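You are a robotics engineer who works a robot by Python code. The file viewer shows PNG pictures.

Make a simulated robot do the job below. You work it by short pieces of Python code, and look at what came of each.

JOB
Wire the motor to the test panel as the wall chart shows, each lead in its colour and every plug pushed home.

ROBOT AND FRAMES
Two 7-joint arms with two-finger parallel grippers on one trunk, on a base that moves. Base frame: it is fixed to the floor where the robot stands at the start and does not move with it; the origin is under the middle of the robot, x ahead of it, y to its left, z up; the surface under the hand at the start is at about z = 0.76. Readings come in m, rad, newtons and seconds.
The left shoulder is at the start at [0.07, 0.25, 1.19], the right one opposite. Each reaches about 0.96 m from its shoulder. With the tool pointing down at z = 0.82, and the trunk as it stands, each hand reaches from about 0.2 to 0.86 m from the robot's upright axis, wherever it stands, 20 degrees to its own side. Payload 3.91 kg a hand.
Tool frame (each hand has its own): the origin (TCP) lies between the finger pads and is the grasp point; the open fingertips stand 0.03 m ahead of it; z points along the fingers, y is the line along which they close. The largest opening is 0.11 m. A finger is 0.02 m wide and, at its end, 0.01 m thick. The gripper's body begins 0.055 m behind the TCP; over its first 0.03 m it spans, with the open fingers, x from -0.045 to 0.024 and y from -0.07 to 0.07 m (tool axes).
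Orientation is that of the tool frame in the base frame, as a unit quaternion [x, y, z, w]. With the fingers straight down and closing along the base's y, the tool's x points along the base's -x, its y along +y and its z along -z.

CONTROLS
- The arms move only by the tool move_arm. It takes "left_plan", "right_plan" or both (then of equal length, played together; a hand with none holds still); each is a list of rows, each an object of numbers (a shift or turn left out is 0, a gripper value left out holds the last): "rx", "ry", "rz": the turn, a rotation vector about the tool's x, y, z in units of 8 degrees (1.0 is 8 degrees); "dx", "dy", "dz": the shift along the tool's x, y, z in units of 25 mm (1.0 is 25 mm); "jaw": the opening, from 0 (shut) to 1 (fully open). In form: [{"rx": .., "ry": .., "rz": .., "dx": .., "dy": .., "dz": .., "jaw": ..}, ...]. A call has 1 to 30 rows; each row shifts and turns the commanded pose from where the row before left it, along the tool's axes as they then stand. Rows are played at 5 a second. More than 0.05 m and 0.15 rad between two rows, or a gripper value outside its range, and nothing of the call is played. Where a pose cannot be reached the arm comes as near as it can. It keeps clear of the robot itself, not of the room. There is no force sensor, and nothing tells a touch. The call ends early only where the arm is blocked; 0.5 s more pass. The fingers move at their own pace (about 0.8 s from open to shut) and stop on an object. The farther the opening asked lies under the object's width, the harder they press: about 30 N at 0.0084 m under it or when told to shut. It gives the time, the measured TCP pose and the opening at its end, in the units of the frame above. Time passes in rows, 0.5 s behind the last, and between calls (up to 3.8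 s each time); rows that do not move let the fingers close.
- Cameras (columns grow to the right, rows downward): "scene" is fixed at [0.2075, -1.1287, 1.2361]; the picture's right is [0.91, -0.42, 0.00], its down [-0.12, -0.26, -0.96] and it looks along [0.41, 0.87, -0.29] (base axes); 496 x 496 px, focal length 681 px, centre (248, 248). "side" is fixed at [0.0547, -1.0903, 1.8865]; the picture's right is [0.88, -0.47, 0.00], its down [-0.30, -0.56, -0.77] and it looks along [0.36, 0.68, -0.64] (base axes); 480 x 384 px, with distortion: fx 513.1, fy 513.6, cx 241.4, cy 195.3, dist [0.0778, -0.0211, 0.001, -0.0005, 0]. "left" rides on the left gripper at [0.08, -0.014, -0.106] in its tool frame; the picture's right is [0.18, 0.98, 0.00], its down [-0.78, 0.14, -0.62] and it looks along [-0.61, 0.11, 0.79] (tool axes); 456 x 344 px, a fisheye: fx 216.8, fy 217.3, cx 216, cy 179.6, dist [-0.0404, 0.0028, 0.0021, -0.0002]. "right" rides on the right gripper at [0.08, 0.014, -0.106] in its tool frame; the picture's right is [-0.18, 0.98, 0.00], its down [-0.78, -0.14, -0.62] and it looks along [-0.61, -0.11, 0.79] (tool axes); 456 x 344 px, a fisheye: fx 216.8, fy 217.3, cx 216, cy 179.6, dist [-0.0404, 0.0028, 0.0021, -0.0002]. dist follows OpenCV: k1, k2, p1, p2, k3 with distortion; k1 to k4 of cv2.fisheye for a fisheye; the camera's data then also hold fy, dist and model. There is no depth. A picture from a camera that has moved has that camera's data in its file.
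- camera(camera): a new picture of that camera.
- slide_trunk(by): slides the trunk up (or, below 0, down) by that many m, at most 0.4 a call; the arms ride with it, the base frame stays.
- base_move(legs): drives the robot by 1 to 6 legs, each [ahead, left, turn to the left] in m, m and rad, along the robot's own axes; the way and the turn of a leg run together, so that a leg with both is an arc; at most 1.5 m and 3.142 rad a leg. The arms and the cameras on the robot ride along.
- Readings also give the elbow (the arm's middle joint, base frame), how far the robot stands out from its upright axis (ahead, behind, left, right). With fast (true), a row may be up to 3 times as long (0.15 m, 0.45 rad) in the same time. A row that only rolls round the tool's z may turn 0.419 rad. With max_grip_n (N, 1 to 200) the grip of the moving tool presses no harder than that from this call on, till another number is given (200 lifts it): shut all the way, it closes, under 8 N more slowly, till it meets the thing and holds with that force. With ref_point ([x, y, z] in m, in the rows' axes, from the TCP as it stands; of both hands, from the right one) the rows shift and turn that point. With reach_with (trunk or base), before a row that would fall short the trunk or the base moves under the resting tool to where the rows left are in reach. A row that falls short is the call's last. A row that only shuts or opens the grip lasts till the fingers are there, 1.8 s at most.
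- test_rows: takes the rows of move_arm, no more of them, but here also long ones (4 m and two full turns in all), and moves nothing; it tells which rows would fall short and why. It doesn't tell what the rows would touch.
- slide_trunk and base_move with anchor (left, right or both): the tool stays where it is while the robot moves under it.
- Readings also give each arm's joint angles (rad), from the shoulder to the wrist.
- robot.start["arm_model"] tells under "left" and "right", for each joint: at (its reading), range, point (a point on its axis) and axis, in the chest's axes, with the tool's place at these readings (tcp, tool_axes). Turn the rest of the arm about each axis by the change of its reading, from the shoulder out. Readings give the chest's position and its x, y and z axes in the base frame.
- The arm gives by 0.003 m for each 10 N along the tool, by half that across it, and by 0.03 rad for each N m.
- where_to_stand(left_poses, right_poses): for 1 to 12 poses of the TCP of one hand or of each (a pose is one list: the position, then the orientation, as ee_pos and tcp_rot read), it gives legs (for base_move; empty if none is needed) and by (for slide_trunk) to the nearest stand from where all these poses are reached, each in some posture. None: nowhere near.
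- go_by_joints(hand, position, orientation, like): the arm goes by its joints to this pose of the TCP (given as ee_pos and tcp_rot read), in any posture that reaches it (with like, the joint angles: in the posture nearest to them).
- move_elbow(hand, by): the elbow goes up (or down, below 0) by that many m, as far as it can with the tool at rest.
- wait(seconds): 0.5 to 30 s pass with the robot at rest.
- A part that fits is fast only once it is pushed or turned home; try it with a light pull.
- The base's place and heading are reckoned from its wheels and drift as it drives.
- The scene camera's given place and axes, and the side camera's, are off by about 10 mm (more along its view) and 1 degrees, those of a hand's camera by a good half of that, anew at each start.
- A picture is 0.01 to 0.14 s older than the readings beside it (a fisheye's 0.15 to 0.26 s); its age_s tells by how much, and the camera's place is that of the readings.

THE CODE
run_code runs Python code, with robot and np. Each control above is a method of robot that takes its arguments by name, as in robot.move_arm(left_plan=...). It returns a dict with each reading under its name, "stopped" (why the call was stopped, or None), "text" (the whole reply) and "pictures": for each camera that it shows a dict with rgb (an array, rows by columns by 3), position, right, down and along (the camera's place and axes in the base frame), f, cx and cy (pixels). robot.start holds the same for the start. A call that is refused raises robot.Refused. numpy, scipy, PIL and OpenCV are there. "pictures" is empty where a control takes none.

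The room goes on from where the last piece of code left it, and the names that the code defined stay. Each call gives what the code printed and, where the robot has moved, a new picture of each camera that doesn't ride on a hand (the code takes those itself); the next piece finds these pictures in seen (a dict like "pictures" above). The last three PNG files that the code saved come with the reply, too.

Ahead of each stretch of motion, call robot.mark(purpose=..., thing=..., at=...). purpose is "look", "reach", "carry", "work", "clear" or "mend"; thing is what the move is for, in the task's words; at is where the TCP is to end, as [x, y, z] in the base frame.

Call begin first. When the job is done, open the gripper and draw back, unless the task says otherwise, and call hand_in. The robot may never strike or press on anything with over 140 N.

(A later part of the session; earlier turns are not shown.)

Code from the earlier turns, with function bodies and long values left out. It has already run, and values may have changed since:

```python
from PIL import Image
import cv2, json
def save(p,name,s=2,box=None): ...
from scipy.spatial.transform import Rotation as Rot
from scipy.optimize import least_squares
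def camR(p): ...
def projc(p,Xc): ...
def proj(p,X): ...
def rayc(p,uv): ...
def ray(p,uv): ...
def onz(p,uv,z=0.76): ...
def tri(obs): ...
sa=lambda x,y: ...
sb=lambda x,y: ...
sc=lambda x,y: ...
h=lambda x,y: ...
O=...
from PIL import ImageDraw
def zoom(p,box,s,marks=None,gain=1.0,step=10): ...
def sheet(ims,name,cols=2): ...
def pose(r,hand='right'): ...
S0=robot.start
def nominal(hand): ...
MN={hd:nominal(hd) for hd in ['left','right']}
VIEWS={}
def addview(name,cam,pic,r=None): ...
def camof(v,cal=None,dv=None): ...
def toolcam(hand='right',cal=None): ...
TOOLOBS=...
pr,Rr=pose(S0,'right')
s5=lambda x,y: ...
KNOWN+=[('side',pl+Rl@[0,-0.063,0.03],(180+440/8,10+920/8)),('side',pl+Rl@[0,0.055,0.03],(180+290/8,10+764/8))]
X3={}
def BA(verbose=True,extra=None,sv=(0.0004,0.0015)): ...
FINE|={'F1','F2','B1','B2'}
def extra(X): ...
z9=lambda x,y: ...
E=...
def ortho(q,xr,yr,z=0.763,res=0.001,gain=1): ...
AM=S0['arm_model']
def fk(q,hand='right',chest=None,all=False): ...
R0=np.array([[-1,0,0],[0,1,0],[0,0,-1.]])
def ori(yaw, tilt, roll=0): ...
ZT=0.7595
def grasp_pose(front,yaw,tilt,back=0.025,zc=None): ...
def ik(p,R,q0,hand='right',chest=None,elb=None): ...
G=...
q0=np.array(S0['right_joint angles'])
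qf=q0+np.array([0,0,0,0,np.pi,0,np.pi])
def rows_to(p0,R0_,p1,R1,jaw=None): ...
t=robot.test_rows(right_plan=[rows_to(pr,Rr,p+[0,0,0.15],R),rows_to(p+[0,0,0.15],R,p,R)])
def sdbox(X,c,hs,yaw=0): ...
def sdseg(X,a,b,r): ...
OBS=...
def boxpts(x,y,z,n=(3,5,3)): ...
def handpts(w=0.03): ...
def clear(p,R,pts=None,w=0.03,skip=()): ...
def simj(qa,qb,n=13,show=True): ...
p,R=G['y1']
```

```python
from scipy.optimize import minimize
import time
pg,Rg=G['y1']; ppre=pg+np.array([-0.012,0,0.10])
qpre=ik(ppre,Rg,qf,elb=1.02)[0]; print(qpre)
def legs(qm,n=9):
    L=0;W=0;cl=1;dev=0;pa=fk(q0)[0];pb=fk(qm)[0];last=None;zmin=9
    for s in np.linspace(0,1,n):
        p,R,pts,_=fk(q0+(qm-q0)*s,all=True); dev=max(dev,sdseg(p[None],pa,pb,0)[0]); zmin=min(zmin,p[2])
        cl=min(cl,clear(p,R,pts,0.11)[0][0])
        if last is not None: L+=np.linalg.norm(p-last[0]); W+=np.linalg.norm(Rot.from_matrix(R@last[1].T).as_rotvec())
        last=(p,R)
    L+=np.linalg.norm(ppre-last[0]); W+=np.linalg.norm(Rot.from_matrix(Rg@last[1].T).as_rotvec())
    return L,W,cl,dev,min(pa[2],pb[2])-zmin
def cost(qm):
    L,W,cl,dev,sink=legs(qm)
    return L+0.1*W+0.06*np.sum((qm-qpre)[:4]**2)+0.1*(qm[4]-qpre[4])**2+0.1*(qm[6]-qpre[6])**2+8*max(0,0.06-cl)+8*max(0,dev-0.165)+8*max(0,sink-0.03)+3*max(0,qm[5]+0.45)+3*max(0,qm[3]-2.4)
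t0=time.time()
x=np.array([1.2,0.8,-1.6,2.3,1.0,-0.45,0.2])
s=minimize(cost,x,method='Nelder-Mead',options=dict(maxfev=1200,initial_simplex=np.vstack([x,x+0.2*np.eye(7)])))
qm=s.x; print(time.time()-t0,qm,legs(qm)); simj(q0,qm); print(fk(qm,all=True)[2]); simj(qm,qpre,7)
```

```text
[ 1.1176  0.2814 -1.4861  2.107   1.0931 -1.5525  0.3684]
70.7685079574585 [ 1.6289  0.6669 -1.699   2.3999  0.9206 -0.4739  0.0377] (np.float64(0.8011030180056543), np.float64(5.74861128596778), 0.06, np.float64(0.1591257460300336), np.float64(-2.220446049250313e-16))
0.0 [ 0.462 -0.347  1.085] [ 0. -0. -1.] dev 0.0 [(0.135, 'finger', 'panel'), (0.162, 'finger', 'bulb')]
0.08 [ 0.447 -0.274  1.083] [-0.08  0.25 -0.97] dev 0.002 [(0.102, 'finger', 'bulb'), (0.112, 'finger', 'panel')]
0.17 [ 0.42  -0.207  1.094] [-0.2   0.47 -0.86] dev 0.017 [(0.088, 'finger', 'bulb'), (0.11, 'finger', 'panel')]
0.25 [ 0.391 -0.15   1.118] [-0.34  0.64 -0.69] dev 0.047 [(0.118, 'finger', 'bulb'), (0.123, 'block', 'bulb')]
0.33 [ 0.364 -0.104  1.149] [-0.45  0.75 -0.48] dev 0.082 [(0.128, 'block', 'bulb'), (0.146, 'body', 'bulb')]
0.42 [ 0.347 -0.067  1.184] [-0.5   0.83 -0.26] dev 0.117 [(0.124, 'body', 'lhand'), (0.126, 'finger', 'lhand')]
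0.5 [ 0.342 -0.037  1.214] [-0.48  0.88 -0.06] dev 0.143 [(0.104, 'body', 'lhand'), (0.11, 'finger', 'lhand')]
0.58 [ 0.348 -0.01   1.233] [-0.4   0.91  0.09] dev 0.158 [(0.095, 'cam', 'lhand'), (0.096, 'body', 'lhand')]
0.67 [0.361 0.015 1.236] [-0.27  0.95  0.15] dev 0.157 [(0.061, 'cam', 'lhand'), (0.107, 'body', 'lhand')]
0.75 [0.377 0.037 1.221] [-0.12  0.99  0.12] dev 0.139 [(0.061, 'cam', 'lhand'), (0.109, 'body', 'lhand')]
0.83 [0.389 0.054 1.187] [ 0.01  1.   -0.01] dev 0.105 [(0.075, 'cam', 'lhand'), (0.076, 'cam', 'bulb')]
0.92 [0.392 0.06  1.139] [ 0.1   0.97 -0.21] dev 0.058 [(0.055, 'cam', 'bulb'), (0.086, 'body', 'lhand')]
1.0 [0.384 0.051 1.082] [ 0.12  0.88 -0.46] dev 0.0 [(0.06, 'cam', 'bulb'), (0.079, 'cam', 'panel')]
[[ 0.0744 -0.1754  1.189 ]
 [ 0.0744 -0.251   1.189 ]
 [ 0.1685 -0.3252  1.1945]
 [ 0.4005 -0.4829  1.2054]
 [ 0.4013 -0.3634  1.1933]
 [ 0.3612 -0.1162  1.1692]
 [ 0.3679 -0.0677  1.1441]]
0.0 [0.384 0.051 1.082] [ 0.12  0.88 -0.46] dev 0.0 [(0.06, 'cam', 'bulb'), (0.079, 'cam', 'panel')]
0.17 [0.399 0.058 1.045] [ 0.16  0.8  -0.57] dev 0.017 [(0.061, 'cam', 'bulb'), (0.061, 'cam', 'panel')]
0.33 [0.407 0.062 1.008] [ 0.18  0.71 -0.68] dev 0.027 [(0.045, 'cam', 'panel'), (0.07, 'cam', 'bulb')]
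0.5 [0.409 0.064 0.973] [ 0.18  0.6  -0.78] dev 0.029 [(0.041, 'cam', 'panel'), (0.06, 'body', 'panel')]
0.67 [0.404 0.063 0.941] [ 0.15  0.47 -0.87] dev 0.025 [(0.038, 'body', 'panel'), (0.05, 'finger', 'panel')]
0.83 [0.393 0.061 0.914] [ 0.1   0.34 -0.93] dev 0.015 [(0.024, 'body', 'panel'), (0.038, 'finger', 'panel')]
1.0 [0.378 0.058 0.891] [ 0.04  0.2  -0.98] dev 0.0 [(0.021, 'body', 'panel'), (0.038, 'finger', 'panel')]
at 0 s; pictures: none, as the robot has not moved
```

```python
pm,Rm_=fk(qm)
robot.mark(purpose='reach',thing='yellow lead, first plug',at=[float(v) for v in pg])
try:
    r=robot.go_by_joints(hand='right',position=[float(v) for v in pm],orientation=[float(v) for v in Rot.from_matrix(Rm_).as_quat()],like=[float(v) for v in qm])
    print(r['text']); print(pm,Rot.from_matrix(Rm_).as_quat())
    c=robot.camera(camera='right'); print(c['text']); print(c.keys()); save(c['pictures']['right'],'r.png',2)
except robot.Refused as e: print('refused',e)
```

```text
time_s: 4.5
left_ee_pos: [0.6064, 0.0505, 1.1587]
left_tcp_rot: [-0.002, 1.0, 0.0, -0.001]
left_grip_width: 0.11
left_joint angles: [1.562, 0.305, -1.122, 1.503, 1.527, -2.016, 1.185]
left_elbow: [0.4557, 0.3538, 1.192]
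right_ee_pos: [0.3847, 0.0512, 1.0811]
right_tcp_rot: [0.738, -0.428, -0.196, -0.483]
right_grip_width: 0.1101
right_joint angles: [1.634, 0.668, -1.693, 2.403, 0.923, -0.478, 0.042]
right_elbow: [0.395, -0.4824, 1.2057]
trunk travel left (down, up): [-0.625, 0.315]
robot x, y, heading: [0.0016, 0.0001, 0.002]
stands out: [0.659, 0.29, 0.435, 0.555]
chest position: [0.0051, 0.0002, 1.1884]
chest axes: [[1.0, 0.0, -0.0041], [0.0, 1.0, 0.0003], [0.0041, -0.0003, 1.0]]
[0.3845 0.0512 1.0824] [ 0.739  -0.4269 -0.1959 -0.4829]
taken
dict_keys(['stopped', 'text', 'taken', 'pictures'])
at 5 s; pictures: scene, side, r.png
```

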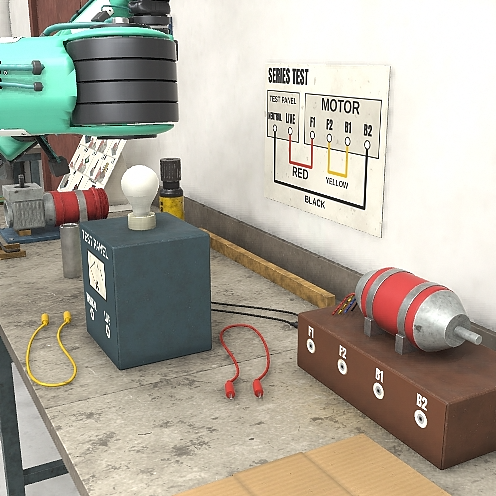

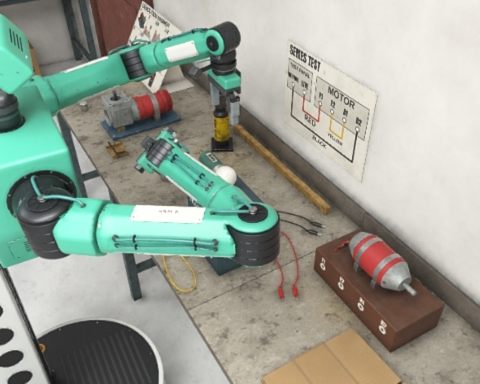

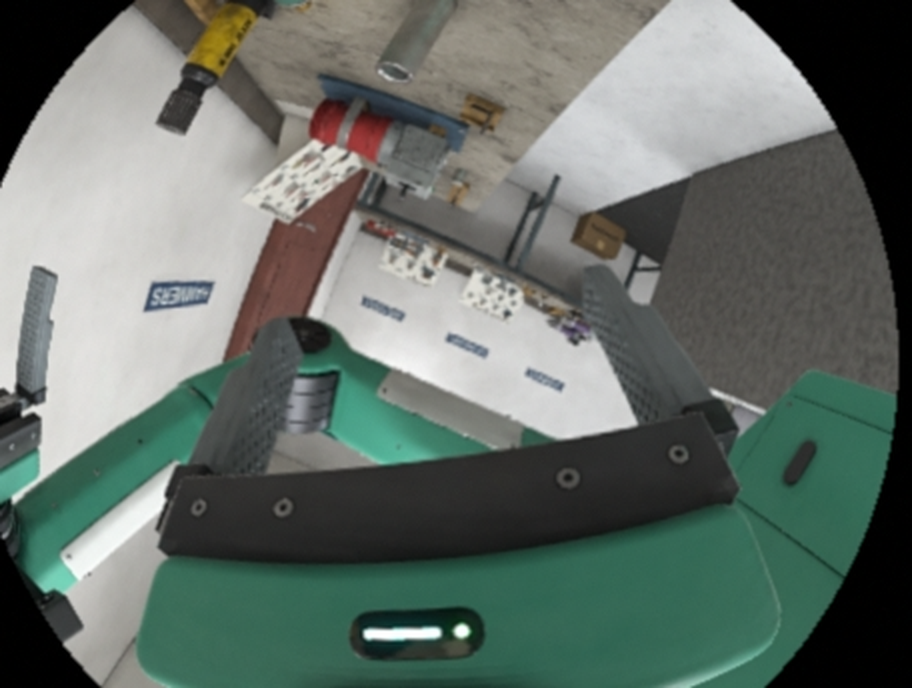

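```python
from scipy.interpolate import CubicSpline, PchipInterpolator
from scipy.spatial.transform import RotationSpline, Slerp
CMD=dict(p=pm.copy(),R=Rm_.copy(),jaw=1.0); LAST=r; LOG=[]
def path(wps,v=0.035,w=0.11,nmin=2,ease=True):
    """wps: list of (p,R,jaw); smooth poses from CMD through them"""
    ps=np.array([CMD['p']]+[a[0] for a in wps]); Rs=[CMD['R']]+[a[1] for a in wps]
    js=[CMD['jaw']]
    for a in wps: js.append(js[-1] if a[2] is None else a[2])
    d=[max(np.linalg.norm(ps[i+1]-ps[i])/v,np.linalg.norm(Rot.from_matrix(Rs[i].T@Rs[i+1]).as_rotvec())/w,1e-3) for i in range(len(wps))]
    t=np.concatenate([[0],np.cumsum(d)]); T=t[-1]
    fp=PchipInterpolator(t,ps) if len(t)>2 else (lambda s:ps[0]+np.outer(s/T,ps[1]-ps[0]))
    fr=Slerp(t,Rot.from_matrix(np.array(Rs)))
    n=max(nmin,int(np.ceil(T+(2 if ease else 0))))
    while True:
        sp=np.ones(n)
        if ease and n>=4: sp[0]=0.45;sp[-1]=0.3;sp[-2]=0.7
        s=np.minimum(np.cumsum(sp)/sp.sum()*T,T)
        pp=fp(s); RR=fr(s).as_matrix(); jj=np.interp(s,t,js)
        if np.linalg.norm(np.diff(np.vstack([ps[0],pp]),axis=0),axis=1).max()<0.049: break
        n+=1
    return list(zip(pp,RR,jj))
def mkrows(poses):
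    rows=[];p,R=CMD['p'],CMD['R']
    for a,B,j in poses: rows.append(rows_to(p,R,a,B,j)); p,R=a,B
    return rows
def check(poses,skip=(('finger','table'),),show=True):
    q=np.array(LAST['right_joint angles']); worst=[]
    for a,B,j in poses:
        q,e,er,pts=ik(a,B,q); c=clear(a,B,pts,j*0.11,skip); worst.append(c[0])
        if show: print(a.round(3),q.round(2),round(e,3),'elb',pts[3].round(2),c[:2])
    print(len(poses),'rows; worst',min(worst))
def play(poses,**kw):
    global LAST
    for i in range(0,len(poses),30):
        ch=poses[i:i+30]
        r=robot.move_arm(right_plan=mkrows(ch),**kw); LAST=r
        CMD.update(p=np.array(ch[-1][0]),R=np.array(ch[-1][1]),jaw=float(ch[-1][2]))
        p,R=pose(r); LOG.append((dict(CMD),r))
        print('t',r['time_s'],'stopped',r['stopped'],'pos',p,'err mm',((p-CMD['p'])*1000).round(1),'rot err mrad',(Rot.from_matrix(R@CMD['R'].T).as_rotvec()*1000).round(1),'w',r['right_grip_width'],'\n  q',r['right_joint angles'],'elbow',r['right_elbow'],'chest',r['chest position'])
        if r['stopped']: print(r['text']); break
    return r
def snap(name,cams=('right',)):
    for c in cams:
        pic=robot.camera(camera=c)['pictures'][c]; nm=name if c=='right' else name+'_'+c
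        addview(nm,c,pic,LAST)
        if c=='right':
            p,R=pose(LAST); print(name,'mount',R.T@(pic['position']-p),(Rot.from_matrix(MN['right'][1].T@R.T@camR(pic)).as_rotvec()*1000).round(1))
    return VIEWS[name]['pic'] if name in VIEWS else None
snap('v1')
ps=path([(ppre,Rg,0.28)])
check(ps)
print(robot.test_rows(right_plan=mkrows(ps))['text'])
play(ps); pic=snap('v2'); save(pic,'r.png',2.5)
```

```text
v1 mount [ 0.0786  0.0127 -0.1085] [ 0.8 -3.6  0.8]
[0.384 0.051 1.075] [ 1.62  0.65 -1.7   2.4   0.92 -0.51  0.06] 0.0 elb [ 0.4  -0.48  1.2 ] [(0.062, 'cam', 'bulb'), (0.078, 'cam', 'panel')]
[0.384 0.052 1.058] [ 1.62  0.62 -1.71  2.4   0.92 -0.6   0.13] 0.0 elb [ 0.41 -0.47  1.2 ] [(0.07, 'cam', 'bulb'), (0.076, 'cam', 'panel')]
[0.383 0.053 1.041] [ 1.61  0.59 -1.72  2.39  0.93 -0.68  0.18] 0.0 elb [ 0.42 -0.46  1.2 ] [(0.072, 'cam', 'panel'), (0.078, 'cam', 'bulb')]
[0.382 0.053 1.025] [ 1.61  0.55 -1.74  2.38  0.95 -0.75  0.24] 0.0 elb [ 0.43 -0.44  1.2 ] [(0.068, 'cam', 'panel'), (0.086, 'cam', 'bulb')]
[0.382 0.054 1.008] [ 1.61  0.51 -1.75  2.36  0.98 -0.82  0.29] 0.0 elb [ 0.43 -0.43  1.2 ] [(0.067, 'cam', 'panel'), (0.089, 'finger', 'panel')]
[0.381 0.054 0.991] [ 1.6   0.47 -1.77  2.34  1.01 -0.88  0.34] 0.0 elb [ 0.44 -0.42  1.2 ] [(0.068, 'cam', 'panel'), (0.077, 'finger', 'panel')]
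[0.381 0.055 0.975] [ 1.6   0.43 -1.79  2.31  1.04 -0.93  0.38] 0.0 elb [ 0.45 -0.4   1.2 ] [(0.067, 'finger', 'panel'), (0.068, 'body', 'panel')]
[0.38  0.056 0.958] [ 1.59  0.39 -1.8   2.28  1.08 -0.98  0.42] 0.0 elb [ 0.45 -0.39  1.19] [(0.053, 'body', 'panel'), (0.061, 'finger', 'panel')]
[0.38  0.056 0.941] [ 1.59  0.35 -1.82  2.24  1.13 -1.03  0.46] 0.0 elb [ 0.46 -0.37  1.19] [(0.039, 'body', 'panel'), (0.058, 'finger', 'panel')]
[0.379 0.057 0.925] [ 1.57  0.31 -1.84  2.2   1.17 -1.07  0.49] 0.0 elb [ 0.46 -0.36  1.18] [(0.028, 'body', 'panel'), (0.059, 'finger', 'panel')]
[0.378 0.057 0.908] [ 1.56  0.27 -1.86  2.16  1.22 -1.1   0.52] 0.0 elb [ 0.46 -0.34  1.18] [(0.023, 'body', 'panel'), (0.06, 'finger', 'panel')]
[0.378 0.058 0.896] [ 1.55  0.25 -1.87  2.12  1.26 -1.13  0.53] 0.0 elb [ 0.47 -0.33  1.17] [(0.021, 'body', 'panel'), (0.063, 'finger', 'panel')]
[0.378 0.058 0.891] [ 1.54  0.24 -1.87  2.11  1.28 -1.14  0.54] 0.0 elb [ 0.47 -0.33  1.17] [(0.021, 'body', 'panel'), (0.064, 'finger', 'panel')]
13 rows; worst (0.021, 'body', 'panel')
every row is in reach
t 8.4 stopped None pos [0.3783 0.0573 0.8911] err mm [ 0.5 -0.6 -0.3] rot err mrad [-1.4  4.6 -3. ] w 0.0309 
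  q [1.55, 0.237, -1.881, 2.11, 1.274, -1.131, 0.543] elbow [0.4638, -0.3245, 1.1787] chest [0.0057, -0.0004, 1.192]
v2 mount [ 0.08    0.0161 -0.108 ] [-2.2 -0.9  0.8]
at 8 s; pictures: scene, side, r.png
```

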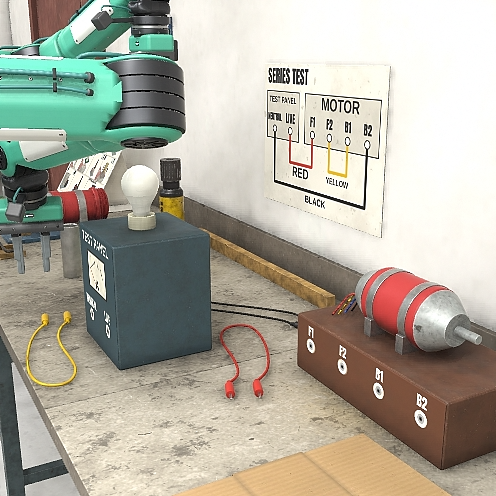

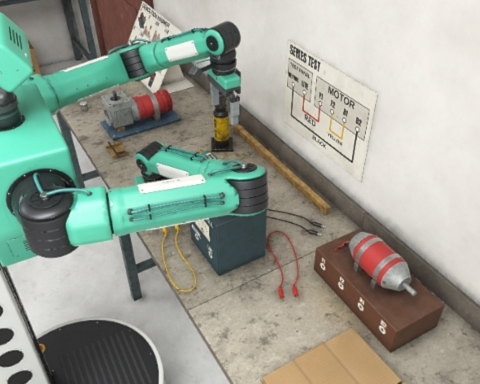

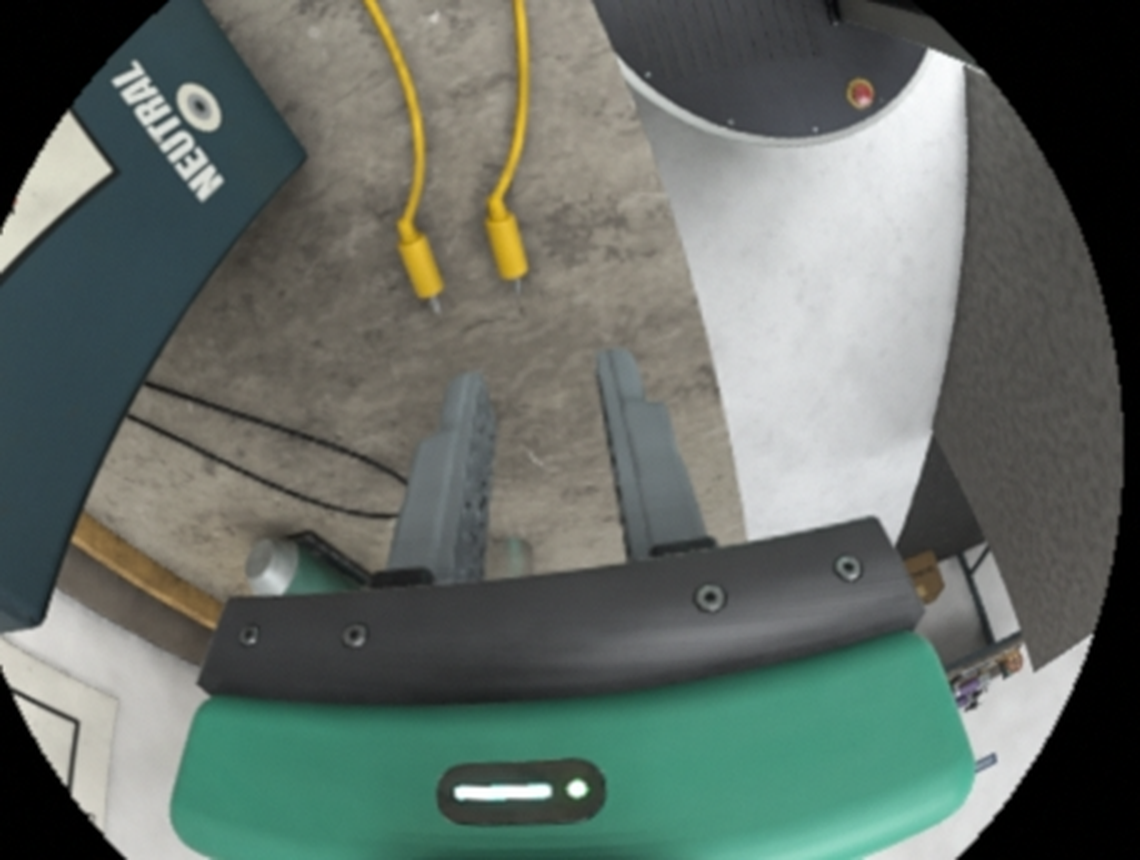

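```python
v=VIEWS['v2']['pic']
sheet([zoom(v,(150,70,230,135),9,marks=[proj(camof('v2'),X3[k])[0] for k in('y1','y2')],gain=1.2),zoom(v,(55,15,135,80),9,marks=[proj(camof('v2'),X3[k])[0] for k in('N','pFLb')],gain=1.2),zoom(v,(175,130,255,195),9,gain=1.3,marks=proj(toolcam(),np.array([[a,b*0.01545,0.03] for a in(.01,-.01) for b in(1,-1)]))),zoom(seen['scene'],(0,215,80,280),9)],'a.png')
```

```text
at 8 s; pictures: a.png
```

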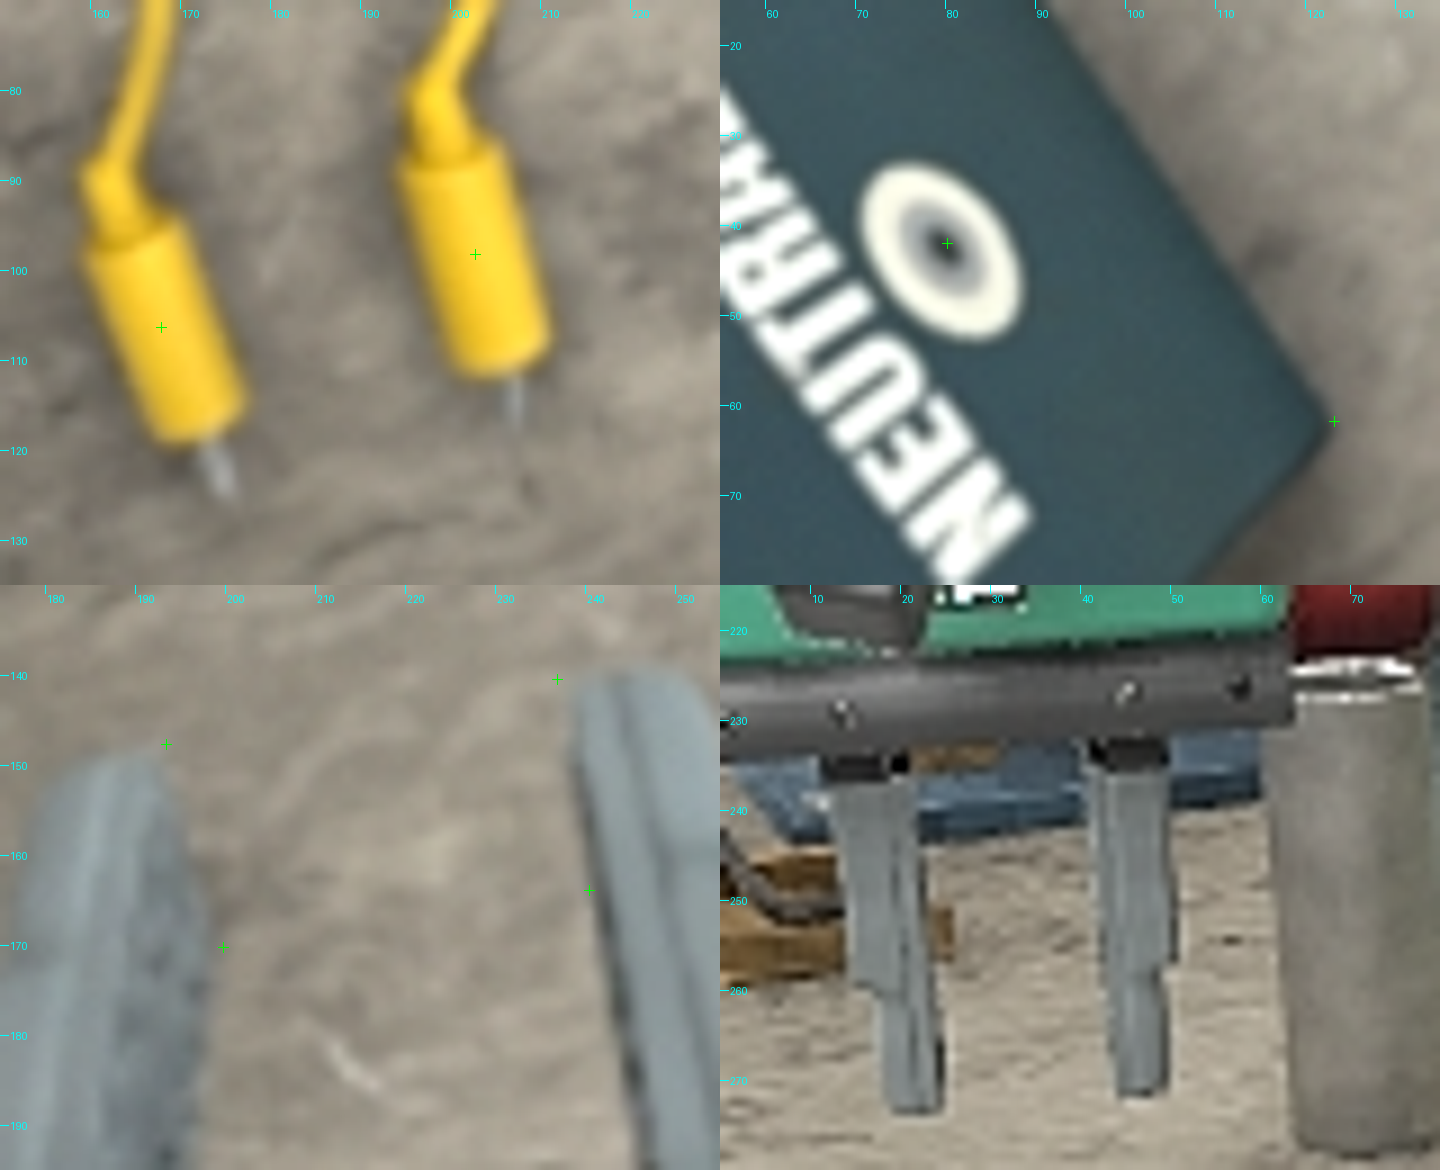

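```python
from scipy.spatial import ConvexHull
from scipy import ndimage as ndi
def basis(d):
    d=d/np.linalg.norm(d); a=np.cross([0,0,1.],d) if abs(d[2])<0.95 else np.cross([0,1.,0],d); a/=np.linalg.norm(a); return d,a,np.cross(d,a)
TH=np.linspace(0,2*np.pi,48,endpoint=False)
def cyl_outline(q,a,b,r):
    d,e1,e2=basis(b-a); c=r*(np.outer(np.cos(TH),e1)+np.outer(np.sin(TH),e2))
    uv=proj(q,np.vstack([a+c,b+c])); return uv[ConvexHull(uv).vertices]
def polydist(poly,pts):
    a=poly;b=np.roll(poly,-1,0);e=b-a;n=np.stack([e[:,1],-e[:,0]],1);n/=np.linalg.norm(n,axis=1)[:,None]+1e-12
    return ((pts[:,None]-a[None])*n[None]).sum(2).max(1)
def colormap(rgb,col):
    a=rgb.astype(float);R,G,B=a[...,0],a[...,1],a[...,2]
    return {'y':(R+G)/2-B,'r':R-(G+B)/2,'k':-(R+G+B)/3}[col]
def edgepts(rgb,col,box,level=None):
    m=colormap(rgb,col)[box[1]:box[3],box[0]:box[2]]; s=8
    M=cv2.resize(m,None,fx=s,fy=s,interpolation=cv2.INTER_CUBIC)
    if level is None: level=(np.median(m)+np.percentile(m[m>(np.median(m)+m.max())/2],35))/2
    cs,_=cv2.findContours((M>level).astype(np.uint8),cv2.RETR_LIST,cv2.CHAIN_APPROX_NONE)
    return (np.vstack([c[::3,0] for c in cs])+0.5)/s+box[:2]
PR,PL,PIN=0.0065,0.028,0.014
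def dvec(yaw,pitch=0): 
    y,p=np.radians(yaw),np.radians(pitch); return np.array([np.cos(y)*np.cos(p),np.sin(y)*np.cos(p),np.sin(p)])
def fitplug(views,col,front,yaw,z=None,free=(),level=None):
    """front face centre and heading of a plug lying on the bench"""
    qs=[camof(v) for v in views]; x=np.array([front[0],front[1],ZT+PR if z is None else z,yaw,PR,PL,0.]); idx=[0,1,3]+[{'z':2,'r':4,'L':5,'pitch':6}[f] for f in free]
    def outl(q,x): return cyl_outline(q,x[:3]-x[5]*dvec(x[3],x[6]),x[:3],x[4])
    EP=[]
    for q in qs:
        o=outl(q,x); box=[max(0,int(o[:,0].min()-12)),max(0,int(o[:,1].min()-12)),int(o[:,0].max()+12),int(o[:,1].max()+12)]; EP.append(edgepts(q['rgb'],col,box,level))
    for tol in(4,2.5,1.5,1.0):
        sel=[]
        for q,e in zip(qs,EP):
            rel=cyl_outline(q,x[:3]-(x[5]+0.012)*dvec(x[3],x[6]),x[:3]-x[5]*dvec(x[3],x[6]),0.0036)
            sel.append(e[(np.abs(polydist(outl(q,x),e))<tol)&(polydist(rel,e)>0.8)])
        def f(y):
            xx=x.copy();xx[idx]=y; return np.concatenate([polydist(outl(q,xx),e) for q,e in zip(qs,sel)])
        s=least_squares(f,x[idx],loss='soft_l1',f_scale=0.4,x_scale=np.array([.001,.001,.001,1,.001,.001,1])[idx],diff_step=1e-5); x[idx]=s.x
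    print('plug',x,'rms',np.sqrt(np.mean(s.fun**2)).round(2),len(s.fun))
    return x
def drawplug(q,front,d,s=9,half=32,gain=1.2,r=None,L=None,marks=None):
    r=r or PR;L=L or PL
    c=proj(q,front-0.008*d)[0]; box=(int(c[0]-half),int(c[1]-half),int(c[0]+half),int(c[1]+half)); im=zoom(q,box,s,gain=gain,marks=marks); D=ImageDraw.Draw(im)
    for a,b,rr in[(front-L*d,front,r),(front,front+PIN*d,0.002)]:
        o=(cyl_outline(q,a,b,rr)-box[:2])*s; D.line([tuple(p) for p in np.vstack([o,o[:1]])],fill=(0,120,255))
    return im
def fitsocket(view,X,yaw,show=False,half=0.017,res=0.0002):
    q=camof(view); n=dvec(yaw); e1=np.cross([0,0,1],n); e2=np.array([0,0,1.]); X=np.array(X,float)
    g=np.arange(-half,half+1e-9,res); A,B=np.meshgrid(-g,-g)
    th=np.linspace(0,2*np.pi,72,endpoint=False); rr=np.arange(0.007,0.0165,0.0001)
    gray=ndi.spline_filter(q['rgb'].astype(float)[...,1]); 
    def samp(W):
        uv=proj(q,W.reshape(-1,3))-0.5; return ndi.map_coordinates(gray,[uv[:,1],uv[:,0]],order=3,prefilter=False).reshape(W.shape[:-1])
    I=samp(X+A[...,None]*e1+B[...,None]*e2); rad=np.hypot(A,B)
    K=((rad<0.0105)&(rad>0.006))*1.0; K2=((rad<0.0135)&(rad>0.0115))|(rad<0.003); K=K/K.sum()-K2/K2.sum()
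    from scipy.signal import fftconvolve
    C=fftconvolve(I-np.median(I),K,'same'); C[rad>0.006]=-1e9; i=np.unravel_index(C.argmax(),C.shape); X=X+A[i]*e1+B[i]*e2
    for it in range(3):
        W=X+rr[None,:,None]*(np.cos(th)[:,None,None]*e1+np.sin(th)[:,None,None]*e2); S=samp(W); pts=[]
        lo=np.percentile(S[:,-15:],30)
        for t,s in zip(th,S):
            k=s[:35].argmax(); lv=(s[k]+lo)/2; j=np.where(s[k:]<lv)[0]
            if len(j) and j[0]>0 and s[k]>lo+0.6*(np.percentile(S[:,:35].max(1),70)-lo): j=j[0]+k; r_=rr[j-1]+0.0001*(s[j-1]-lv)/(s[j-1]-s[j]); pts.append((r_*np.cos(t),r_*np.sin(t),t))
        pts=np.array(pts)
        sol=least_squares(lambda x:(np.hypot(pts[:,0]-x[0],pts[:,1]-x[1])-x[2]-x[3]*np.cos(2*pts[:,2])-x[4]*np.sin(2*pts[:,2]))*1000,[0,0,0.011,0,0],loss='cauchy',f_scale=0.15,x_scale=0.001)
        X=X+sol.x[0]*e1+sol.x[1]*e2
    uv=proj(q,X)[0]; info=(round(sol.x[2]*1000,2),round(np.hypot(*sol.x[3:])*1000,2),len(pts),round(float(np.median(np.abs(sol.fun))),2))
    im=None
    if show:
        W=X+A[...,None]*e1+B[...,None]*e2; u=(proj(q,W.reshape(-1,3))-0.5).astype(np.float32).reshape(*A.shape,2)
        im=Image.fromarray(cv2.remap(q['rgb'],u[...,0],u[...,1],cv2.INTER_CUBIC)).resize((342,342)); D=ImageDraw.Draw(im); k=sol.x[2]/res*2
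        D.ellipse([171-k,171-k,171+k,171+k],outline=(0,255,0)); D.line([(166,171),(176,171)],fill=(0,255,0)); D.line([(171,166),(171,176)],fill=(0,255,0)); D.text((3,3),str(view),fill=(255,255,0))
    return uv,X,info,im
YAW={'N':2.8,'L':2.8,'F1':1.95,'F2':1.95,'B1':1.95,'B2':1.95}
ims=[]
for k,vs in {'N':['v2','scene'],'L':['scene'],'F1':['scene','side','right'],'F2':['scene','side'],'B1':['scene','side'],'B2':['scene','side']}.items():
    for v in vs:
        uv,X,info,im=fitsocket(v,X3[k],YAW[k],True); print(k,v,uv,O[k].get(v),info); ims.append(im)
sheet(ims,'b.png',4)
x1=fitplug(['v2'],'y',(0.3935,0.079),80,free=('r','L')); x2=fitplug(['v2'],'y',(0.4327,0.073),80,free=('r','L'))
sheet([drawplug(camof('v2'),x[:3],dvec(x[3]),r=x[4],L=x[5]) for x in(x1,x2)],'a.png')
```

```text
N v2 [79.8159 42.7419] None (np.float64(10.65), np.float64(0.07), 72, 0.04)
N scene [ 92.1867 313.7525] [ 92.1667 314.    ] (np.float64(10.75), np.float64(0.54), 70, 0.5)
L scene [107.9861 331.4445] [108.  331.5] (np.float64(10.54), np.float64(0.41), 72, 0.33)
F1 scene [310.8855 345.9124] [310.8 346. ] (np.float64(10.63), np.float64(0.27), 72, 0.1)
F1 side [322.7937 266.527 ] [322.75 266.25] (np.float64(11.63), np.float64(1.02), 70, 0.1)
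F1 right [241.2639 188.0487] (241.33333333333334, 188.0) (np.float64(11.68), np.float64(0.5), 69, 0.1)
F2 scene [342.2996 366.6905] [342.2 366.8] (np.float64(10.62), np.float64(0.14), 72, 0.13)
F2 side [340.9118 285.7433] [341.   285.25] (np.float64(11.52), np.float64(0.93), 67, 0.08)
B1 scene [378.4509 390.8865] [378.4 390.6] (np.float64(10.65), np.float64(0.18), 72, 0.13)
B1 side [360.6288 306.8063] [360.75 306.5 ] (np.float64(11.44), np.float64(0.6), 72, 0.11)
B2 scene [420.7324 418.871 ] [420.6 418.8] (np.float64(10.65), np.float64(0.2), 72, 0.11)
B2 side [382.2473 329.747 ] [382.  329.5] (np.float64(11.37), np.float64(0.55), 66, 0.11)
plug [ 0.3928  0.0776  0.766  80.7678  0.006   0.0264  0.    ] rms 0.12 149
plug [ 0.4315  0.0712  0.766  80.6827  0.0061  0.0263  0.    ] rms 0.1 143
at 8 s; pictures: b.png, a.png
```

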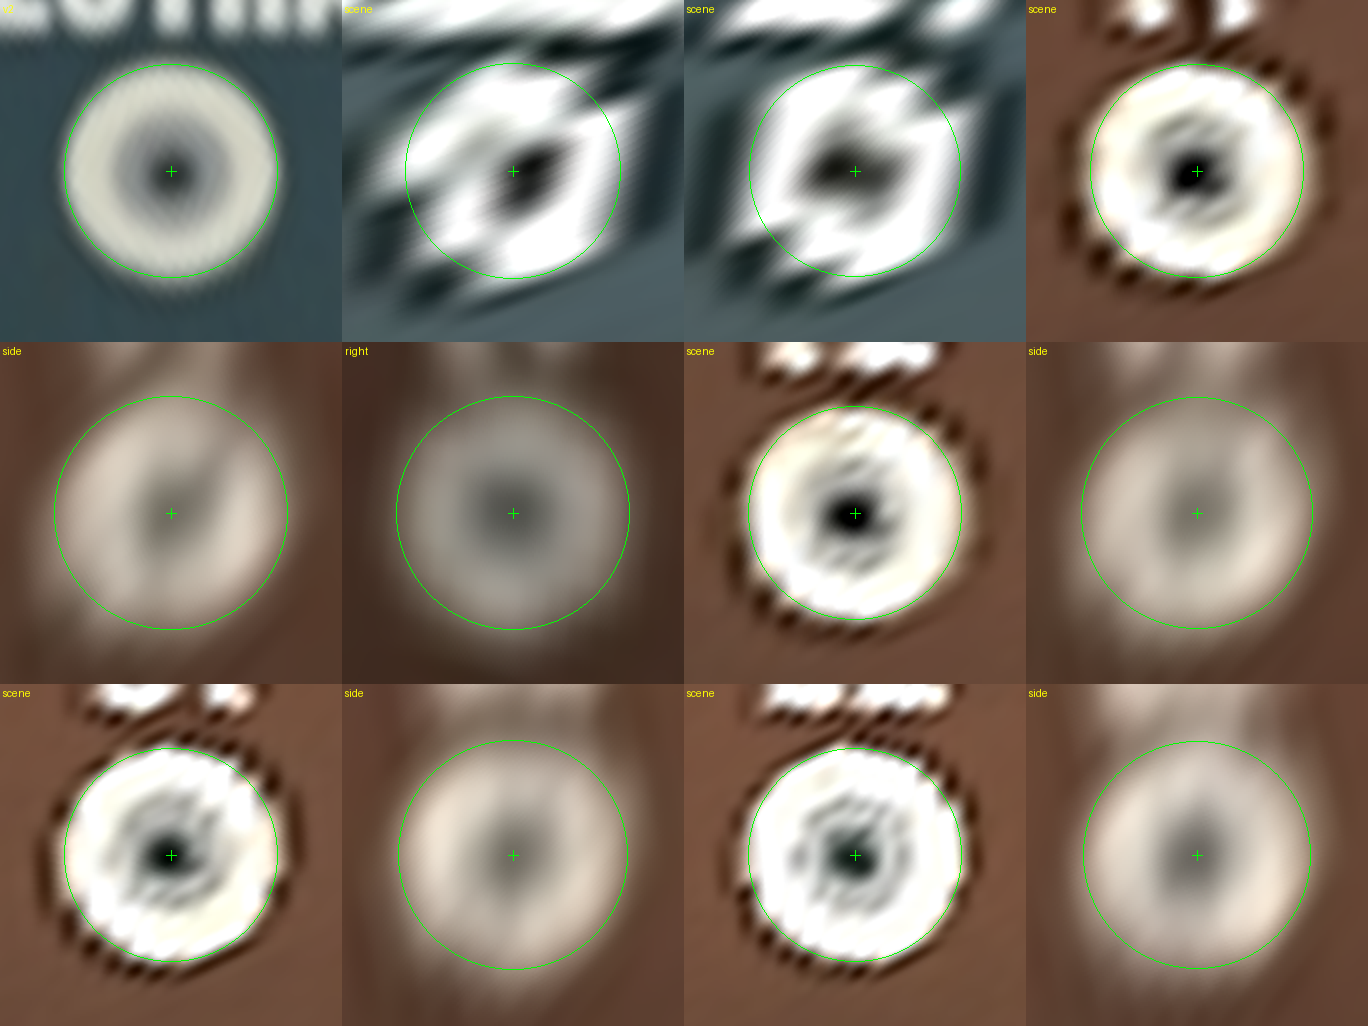

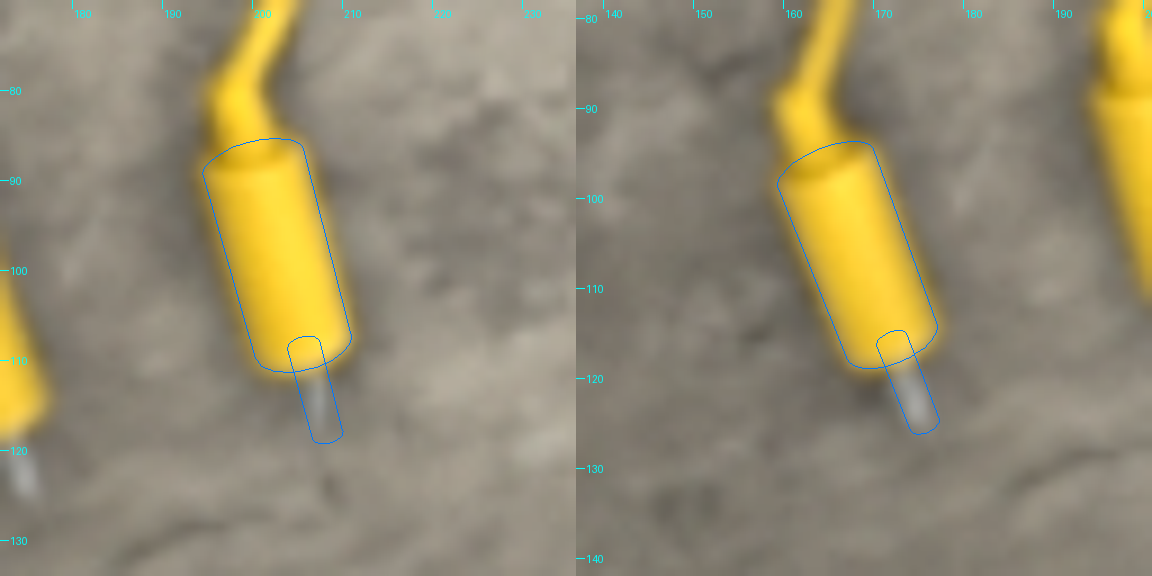

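```python
PR,PL=0.006,0.026
for k,vs in {'N':['v2'],'F1':['scene','right'],'F2':['scene'],'B1':['scene'],'B2':['scene']}.items():
    for v in vs: O[k][v]=fitsocket(v,X3[k],YAW[k])[0]
FINE|={'N','L'}
for k,x in(('y1',x1),('y2',x2)): O[k]['v2']=proj(camof('v2'),x[:3]-x[5]/2*dvec(x[3]))[0]
O['pFLb']['v2']=(123.0,62.6); del O['mFLt']; del O['pBLt']
TOOLOBS=[(h_,(a[0],np.sign(a[1])*0.0556,0.0297),uv) for h_,a,uv in TOOLOBS]
TOOLOBS+=[('right',(0.01,-0.0161,0.0297),(192.7,148.3)),('right',(-0.01,-0.0161,0.0297),(198.8,169.5)),('right',(0.01,0.0161,0.0297),(238.0,140.2))]
p2,R2=pose(LAST)
KNOWN+=[('scene',p2+R2@[0.01,0.0205,0.03],(21.8,273.7)),('scene',p2+R2@[0.01,-0.0205,0.03],(47.0,271.8))]
def extra(X):
    r=[(X[k][2]-X['F1'][2])/0.0003 for k in('F2','B1','B2')]+[(X['N'][2]-X['L'][2])/0.0003]
    r+=[(X[k][2]-X['r1'][2])/0.0005 for k in('r2','y1','y2','k1','k2')]
    r+=[(X[k][2]-X['r1'][2]+0.006)/0.001 for k in('pFRb','pFLb','mFLb','mFRb')]
    return r
BA(extra=extra,sv=(0.0004,0.002))
ZT=X3['y1'][2]-PR; print('ZT',ZT)
x1=fitplug(['v2'],'y',x1[:2],x1[3])
pg,Rg=grasp_pose(x1[:2],x1[3],12,back=0.0245)
ps=path([(pg+[0,0,0.013],Rg,0.28)],v=0.03); check(ps)
play(ps); snap('v3')
x1b=fitplug(['v3'],'y',x1[:2],x1[3],free=('r','L')); x1c=fitplug(['v2','v3'],'y',x1[:2],x1[3],free=('z','r','L'));x2c=fitplug(['v2','v3'],'y',x2[:2],x2[3],free=('z','r','L'))
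sheet([drawplug(camof('v3'),x1c[:3],dvec(x1c[3]),half=45,s=7),zoom(VIEWS['v3']['pic'],(0,0,456,344),2,step=50)],'a.png')
```

```text
scene F1(0.0,0.0) F2(0.1,-0.1) B1(0.0,0.0) B2(-0.0,-0.0) N(0.0,-0.1) L(0.1,-0.0) r1(-0.0,0.4) r2(-0.2,-0.1) pFRb(0.1,0.1) pFRt(-1.0,0.2) pFLt(-0.6,0.0) pBRt(-0.1,0.1) mFLb(0.3,0.1) mFRb(0.1,-0.2) mFRt(-0.2,0.0) card(-0.6,0.3) pFLb(0.4,-0.0)
side F1(0.0,-0.0) F2(-0.1,0.1) B1(-0.2,0.1) B2(0.1,-0.1) N(-0.1,-0.3) L(0.2,0.4) r1(-0.0,-0.1) r2(-0.0,0.1) y1(0.4,0.1) y2(0.2,0.1) k1(0.2,-0.1) k2(-0.2,-0.0) pFLt(-0.3,0.8) mFLb(-0.3,0.0) mFRb(-0.3,0.3) mFRt(0.5,-0.0) card(0.7,-0.4) pFLb(0.2,-0.6)
right F1(0.0,-0.0) F2(0.0,-0.0) B1(0.1,0.1) B2(-0.1,0.0) N(-0.3,0.0) L(0.3,-0.1) r1(0.2,0.2) r2(-0.1,0.4) y1(0.4,-0.5) y2(0.0,-0.4) k1(-0.0,-0.0) k2(-0.1,0.2) pFRb(0.1,-0.1) pFRt(-0.2,0.9) pFLt(-0.0,1.0) mFLb(0.2,-0.2) card(-0.3,0.2)
v2 N(0.0,-0.0) y1(-0.1,0.0) y2(-0.0,-0.0) pFLb(0.1,-0.0)
left r2(0.0,-0.1) y2(0.1,0.2) k1(0.1,-0.2) pBRt(-0.0,0.1) card(0.0,0.4) pFLb(0.0,-1.0)
tool right (0.01, np.float64(-0.0556), 0.0297) [-0.1 -0.8]
tool right (-0.01, np.float64(-0.0556), 0.0297) [0.2 0.2]
tool right (0.01, np.float64(0.0556), 0.0297) [ 0.1 -0.7]
tool right (-0.01, np.float64(0.0556), 0.0297) [-0.3  0.4]
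tool left (0.01, np.float64(-0.0556), 0.0297) [ 0.2 -0.7]
tool left (-0.01, np.float64(-0.0556), 0.0297) [-0.   0.8]
tool left (0.01, np.float64(0.0556), 0.0297) [ 0.2 -0.5]
tool left (-0.01, np.float64(0.0556), 0.0297) [-0.4  0.5]
tool right (0.01, -0.0161, 0.0297) [-0.  -0.4]
tool right (-0.01, -0.0161, 0.0297) [0.3 0.7]
tool right (0.01, 0.0161, 0.0297) [-0.4  0.2]
known scene [0.9 0.4]
known scene [0. 0.]
known scene [-0.2 -0.4]
known side [ 0.  -0.9]
known side [-0.1 -0.3]
known scene [-0.   0.1]
known scene [-0.9  0.1]
scene [ 0.0032 -0.009  -0.0049  0.0126  0.0183  0.0068] [0.0032 0.0035 0.0025 0.0027 0.0027 0.003 ]
right [ 0.0029  0.001   0.0039 -0.0114 -0.0012  0.0104] [0.0006 0.0006 0.0005 0.0034 0.0035 0.002 ]
left [ 0.0055 -0.0004 -0.      0.0067  0.0009 -0.0026] [0.0008 0.0008 0.0006 0.0043 0.0042 0.0027]
side [-0.005  -0.0075 -0.0041  0.0046 -0.0042  0.0017] [0.0071 0.0065 0.0065 0.0051 0.005  0.0029]
right [ 0.0001  0.      0.0001 -0.0001 -0.0005 -0.0001]
left [-0.      0.      0.     -0.      0.0005  0.0002]
v2 [-0.0001  0.     -0.0001  0.0002  0.0003 -0.0003]
F1 [ 0.7116 -0.3344  0.809 ] [0.0016 0.0011 0.0014]
F2 [ 0.7145 -0.4141  0.809 ] [0.0017 0.0012 0.0014]
B1 [ 0.7163 -0.4949  0.8091] [0.0017 0.0014 0.0014]
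B2 [ 0.7191 -0.5745  0.809 ] [0.0018 0.0016 0.0015]
N [ 0.45   -0.0576  0.8088] [0.0006 0.0007 0.0009]
L [ 0.4539 -0.1439  0.8088] [0.0007 0.0009 0.001 ]
r1 [ 0.5787 -0.3312  0.7666] [0.0015 0.0015 0.0015]
r2 [ 0.6171 -0.3454  0.7665] [0.0016 0.0015 0.0015]
y1 [0.3906 0.0639 0.7665] [0.001  0.0014 0.0015]
y2 [0.4295 0.0574 0.7666] [0.001  0.0012 0.0015]
k1 [ 0.7939 -0.1737  0.7666] [0.0025 0.002  0.0015]
k2 [ 0.8252 -0.1494  0.7665] [0.0032 0.0026 0.0015]
pFRb [ 0.4584 -0.1887  0.7606] [0.0013 0.0018 0.0016]
pFRt [ 0.4567 -0.1889  0.9567] [0.0012 0.0019 0.0017]
pFLt [ 0.4485 -0.0148  0.9573] [0.0015 0.0043 0.0023]
pBRt [ 0.6141 -0.1821  0.9564] [0.0014 0.0019 0.0014]
mFLb [ 0.713  -0.2951  0.7607] [0.0022 0.0019 0.0017]
mFRb [ 0.7235 -0.6123  0.7604] [0.0026 0.0024 0.0018]
mFRt [ 0.7194 -0.615   0.8494] [0.0036 0.0034 0.003 ]
card [ 0.6805 -0.5142  0.7662] [0.0021 0.0019 0.0021]
pFLb [ 0.4498 -0.0123  0.7603] [0.001  0.0011 0.0015]
ZT 0.7605358352511147
plug [ 0.3927  0.077   0.7665 80.5683  0.006   0.026   0.    ] rms 0.16 149
[0.379 0.058 0.88 ] [ 1.53  0.23 -1.9   2.09  1.26 -1.12  0.54] 0.0 elb [ 0.47 -0.32  1.17] [(0.019, 'body', 'panel'), (0.06, 'flange', 'panel')]
[0.383 0.057 0.855] [ 1.5   0.23 -1.93  2.06  1.21 -1.1   0.53] 0.0 elb [ 0.47 -0.32  1.15] [(0.012, 'body', 'panel'), (0.049, 'flange', 'panel')]
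[0.386 0.057 0.83 ] [ 1.46  0.22 -1.96  2.03  1.17 -1.07  0.51] 0.0 elb [ 0.47 -0.32  1.14] [(0.011, 'body', 'panel'), (0.043, 'wrist', 'panel')]
[0.388 0.056 0.813] [ 1.43  0.22 -1.98  2.    1.14 -1.05  0.5 ] 0.0 elb [ 0.46 -0.32  1.13] [(0.011, 'body', 'panel'), (0.032, 'wrist', 'panel')]
[0.389 0.056 0.805] [ 1.42  0.22 -1.99  1.99  1.13 -1.04  0.5 ] 0.0 elb [ 0.46 -0.32  1.12] [(0.01, 'body', 'panel'), (0.027, 'wrist', 'panel')]
5 rows; worst (0.01, 'body', 'panel')
t 9.8 stopped None pos [0.3885 0.0559 0.8057] err mm [-0.8 -0.4  0.2] rot err mrad [ 0.   4.7 -1.5] w 0.0309 
  q [1.421, 0.223, -1.991, 1.991, 1.129, -1.042, 0.497] elbow [0.4557, -0.322, 1.1235] chest [0.0058, -0.0004, 1.1921]
v3 mount [ 0.0811  0.0142 -0.1085] [ 0.1 -1.1  0.8]
plug [ 0.3902  0.0768  0.7665 81.1759  0.0058  0.0268  0.    ] rms 0.17 203
plug [ 0.3907  0.0784  0.7649 81.1554  0.0059  0.0272  0.    ] rms 0.22 221
plug [ 0.441   0.083   0.7433 80.5128  0.007   0.0293  0.    ] rms 0.35 267
at 10 s; pictures: scene, side, a.png
```

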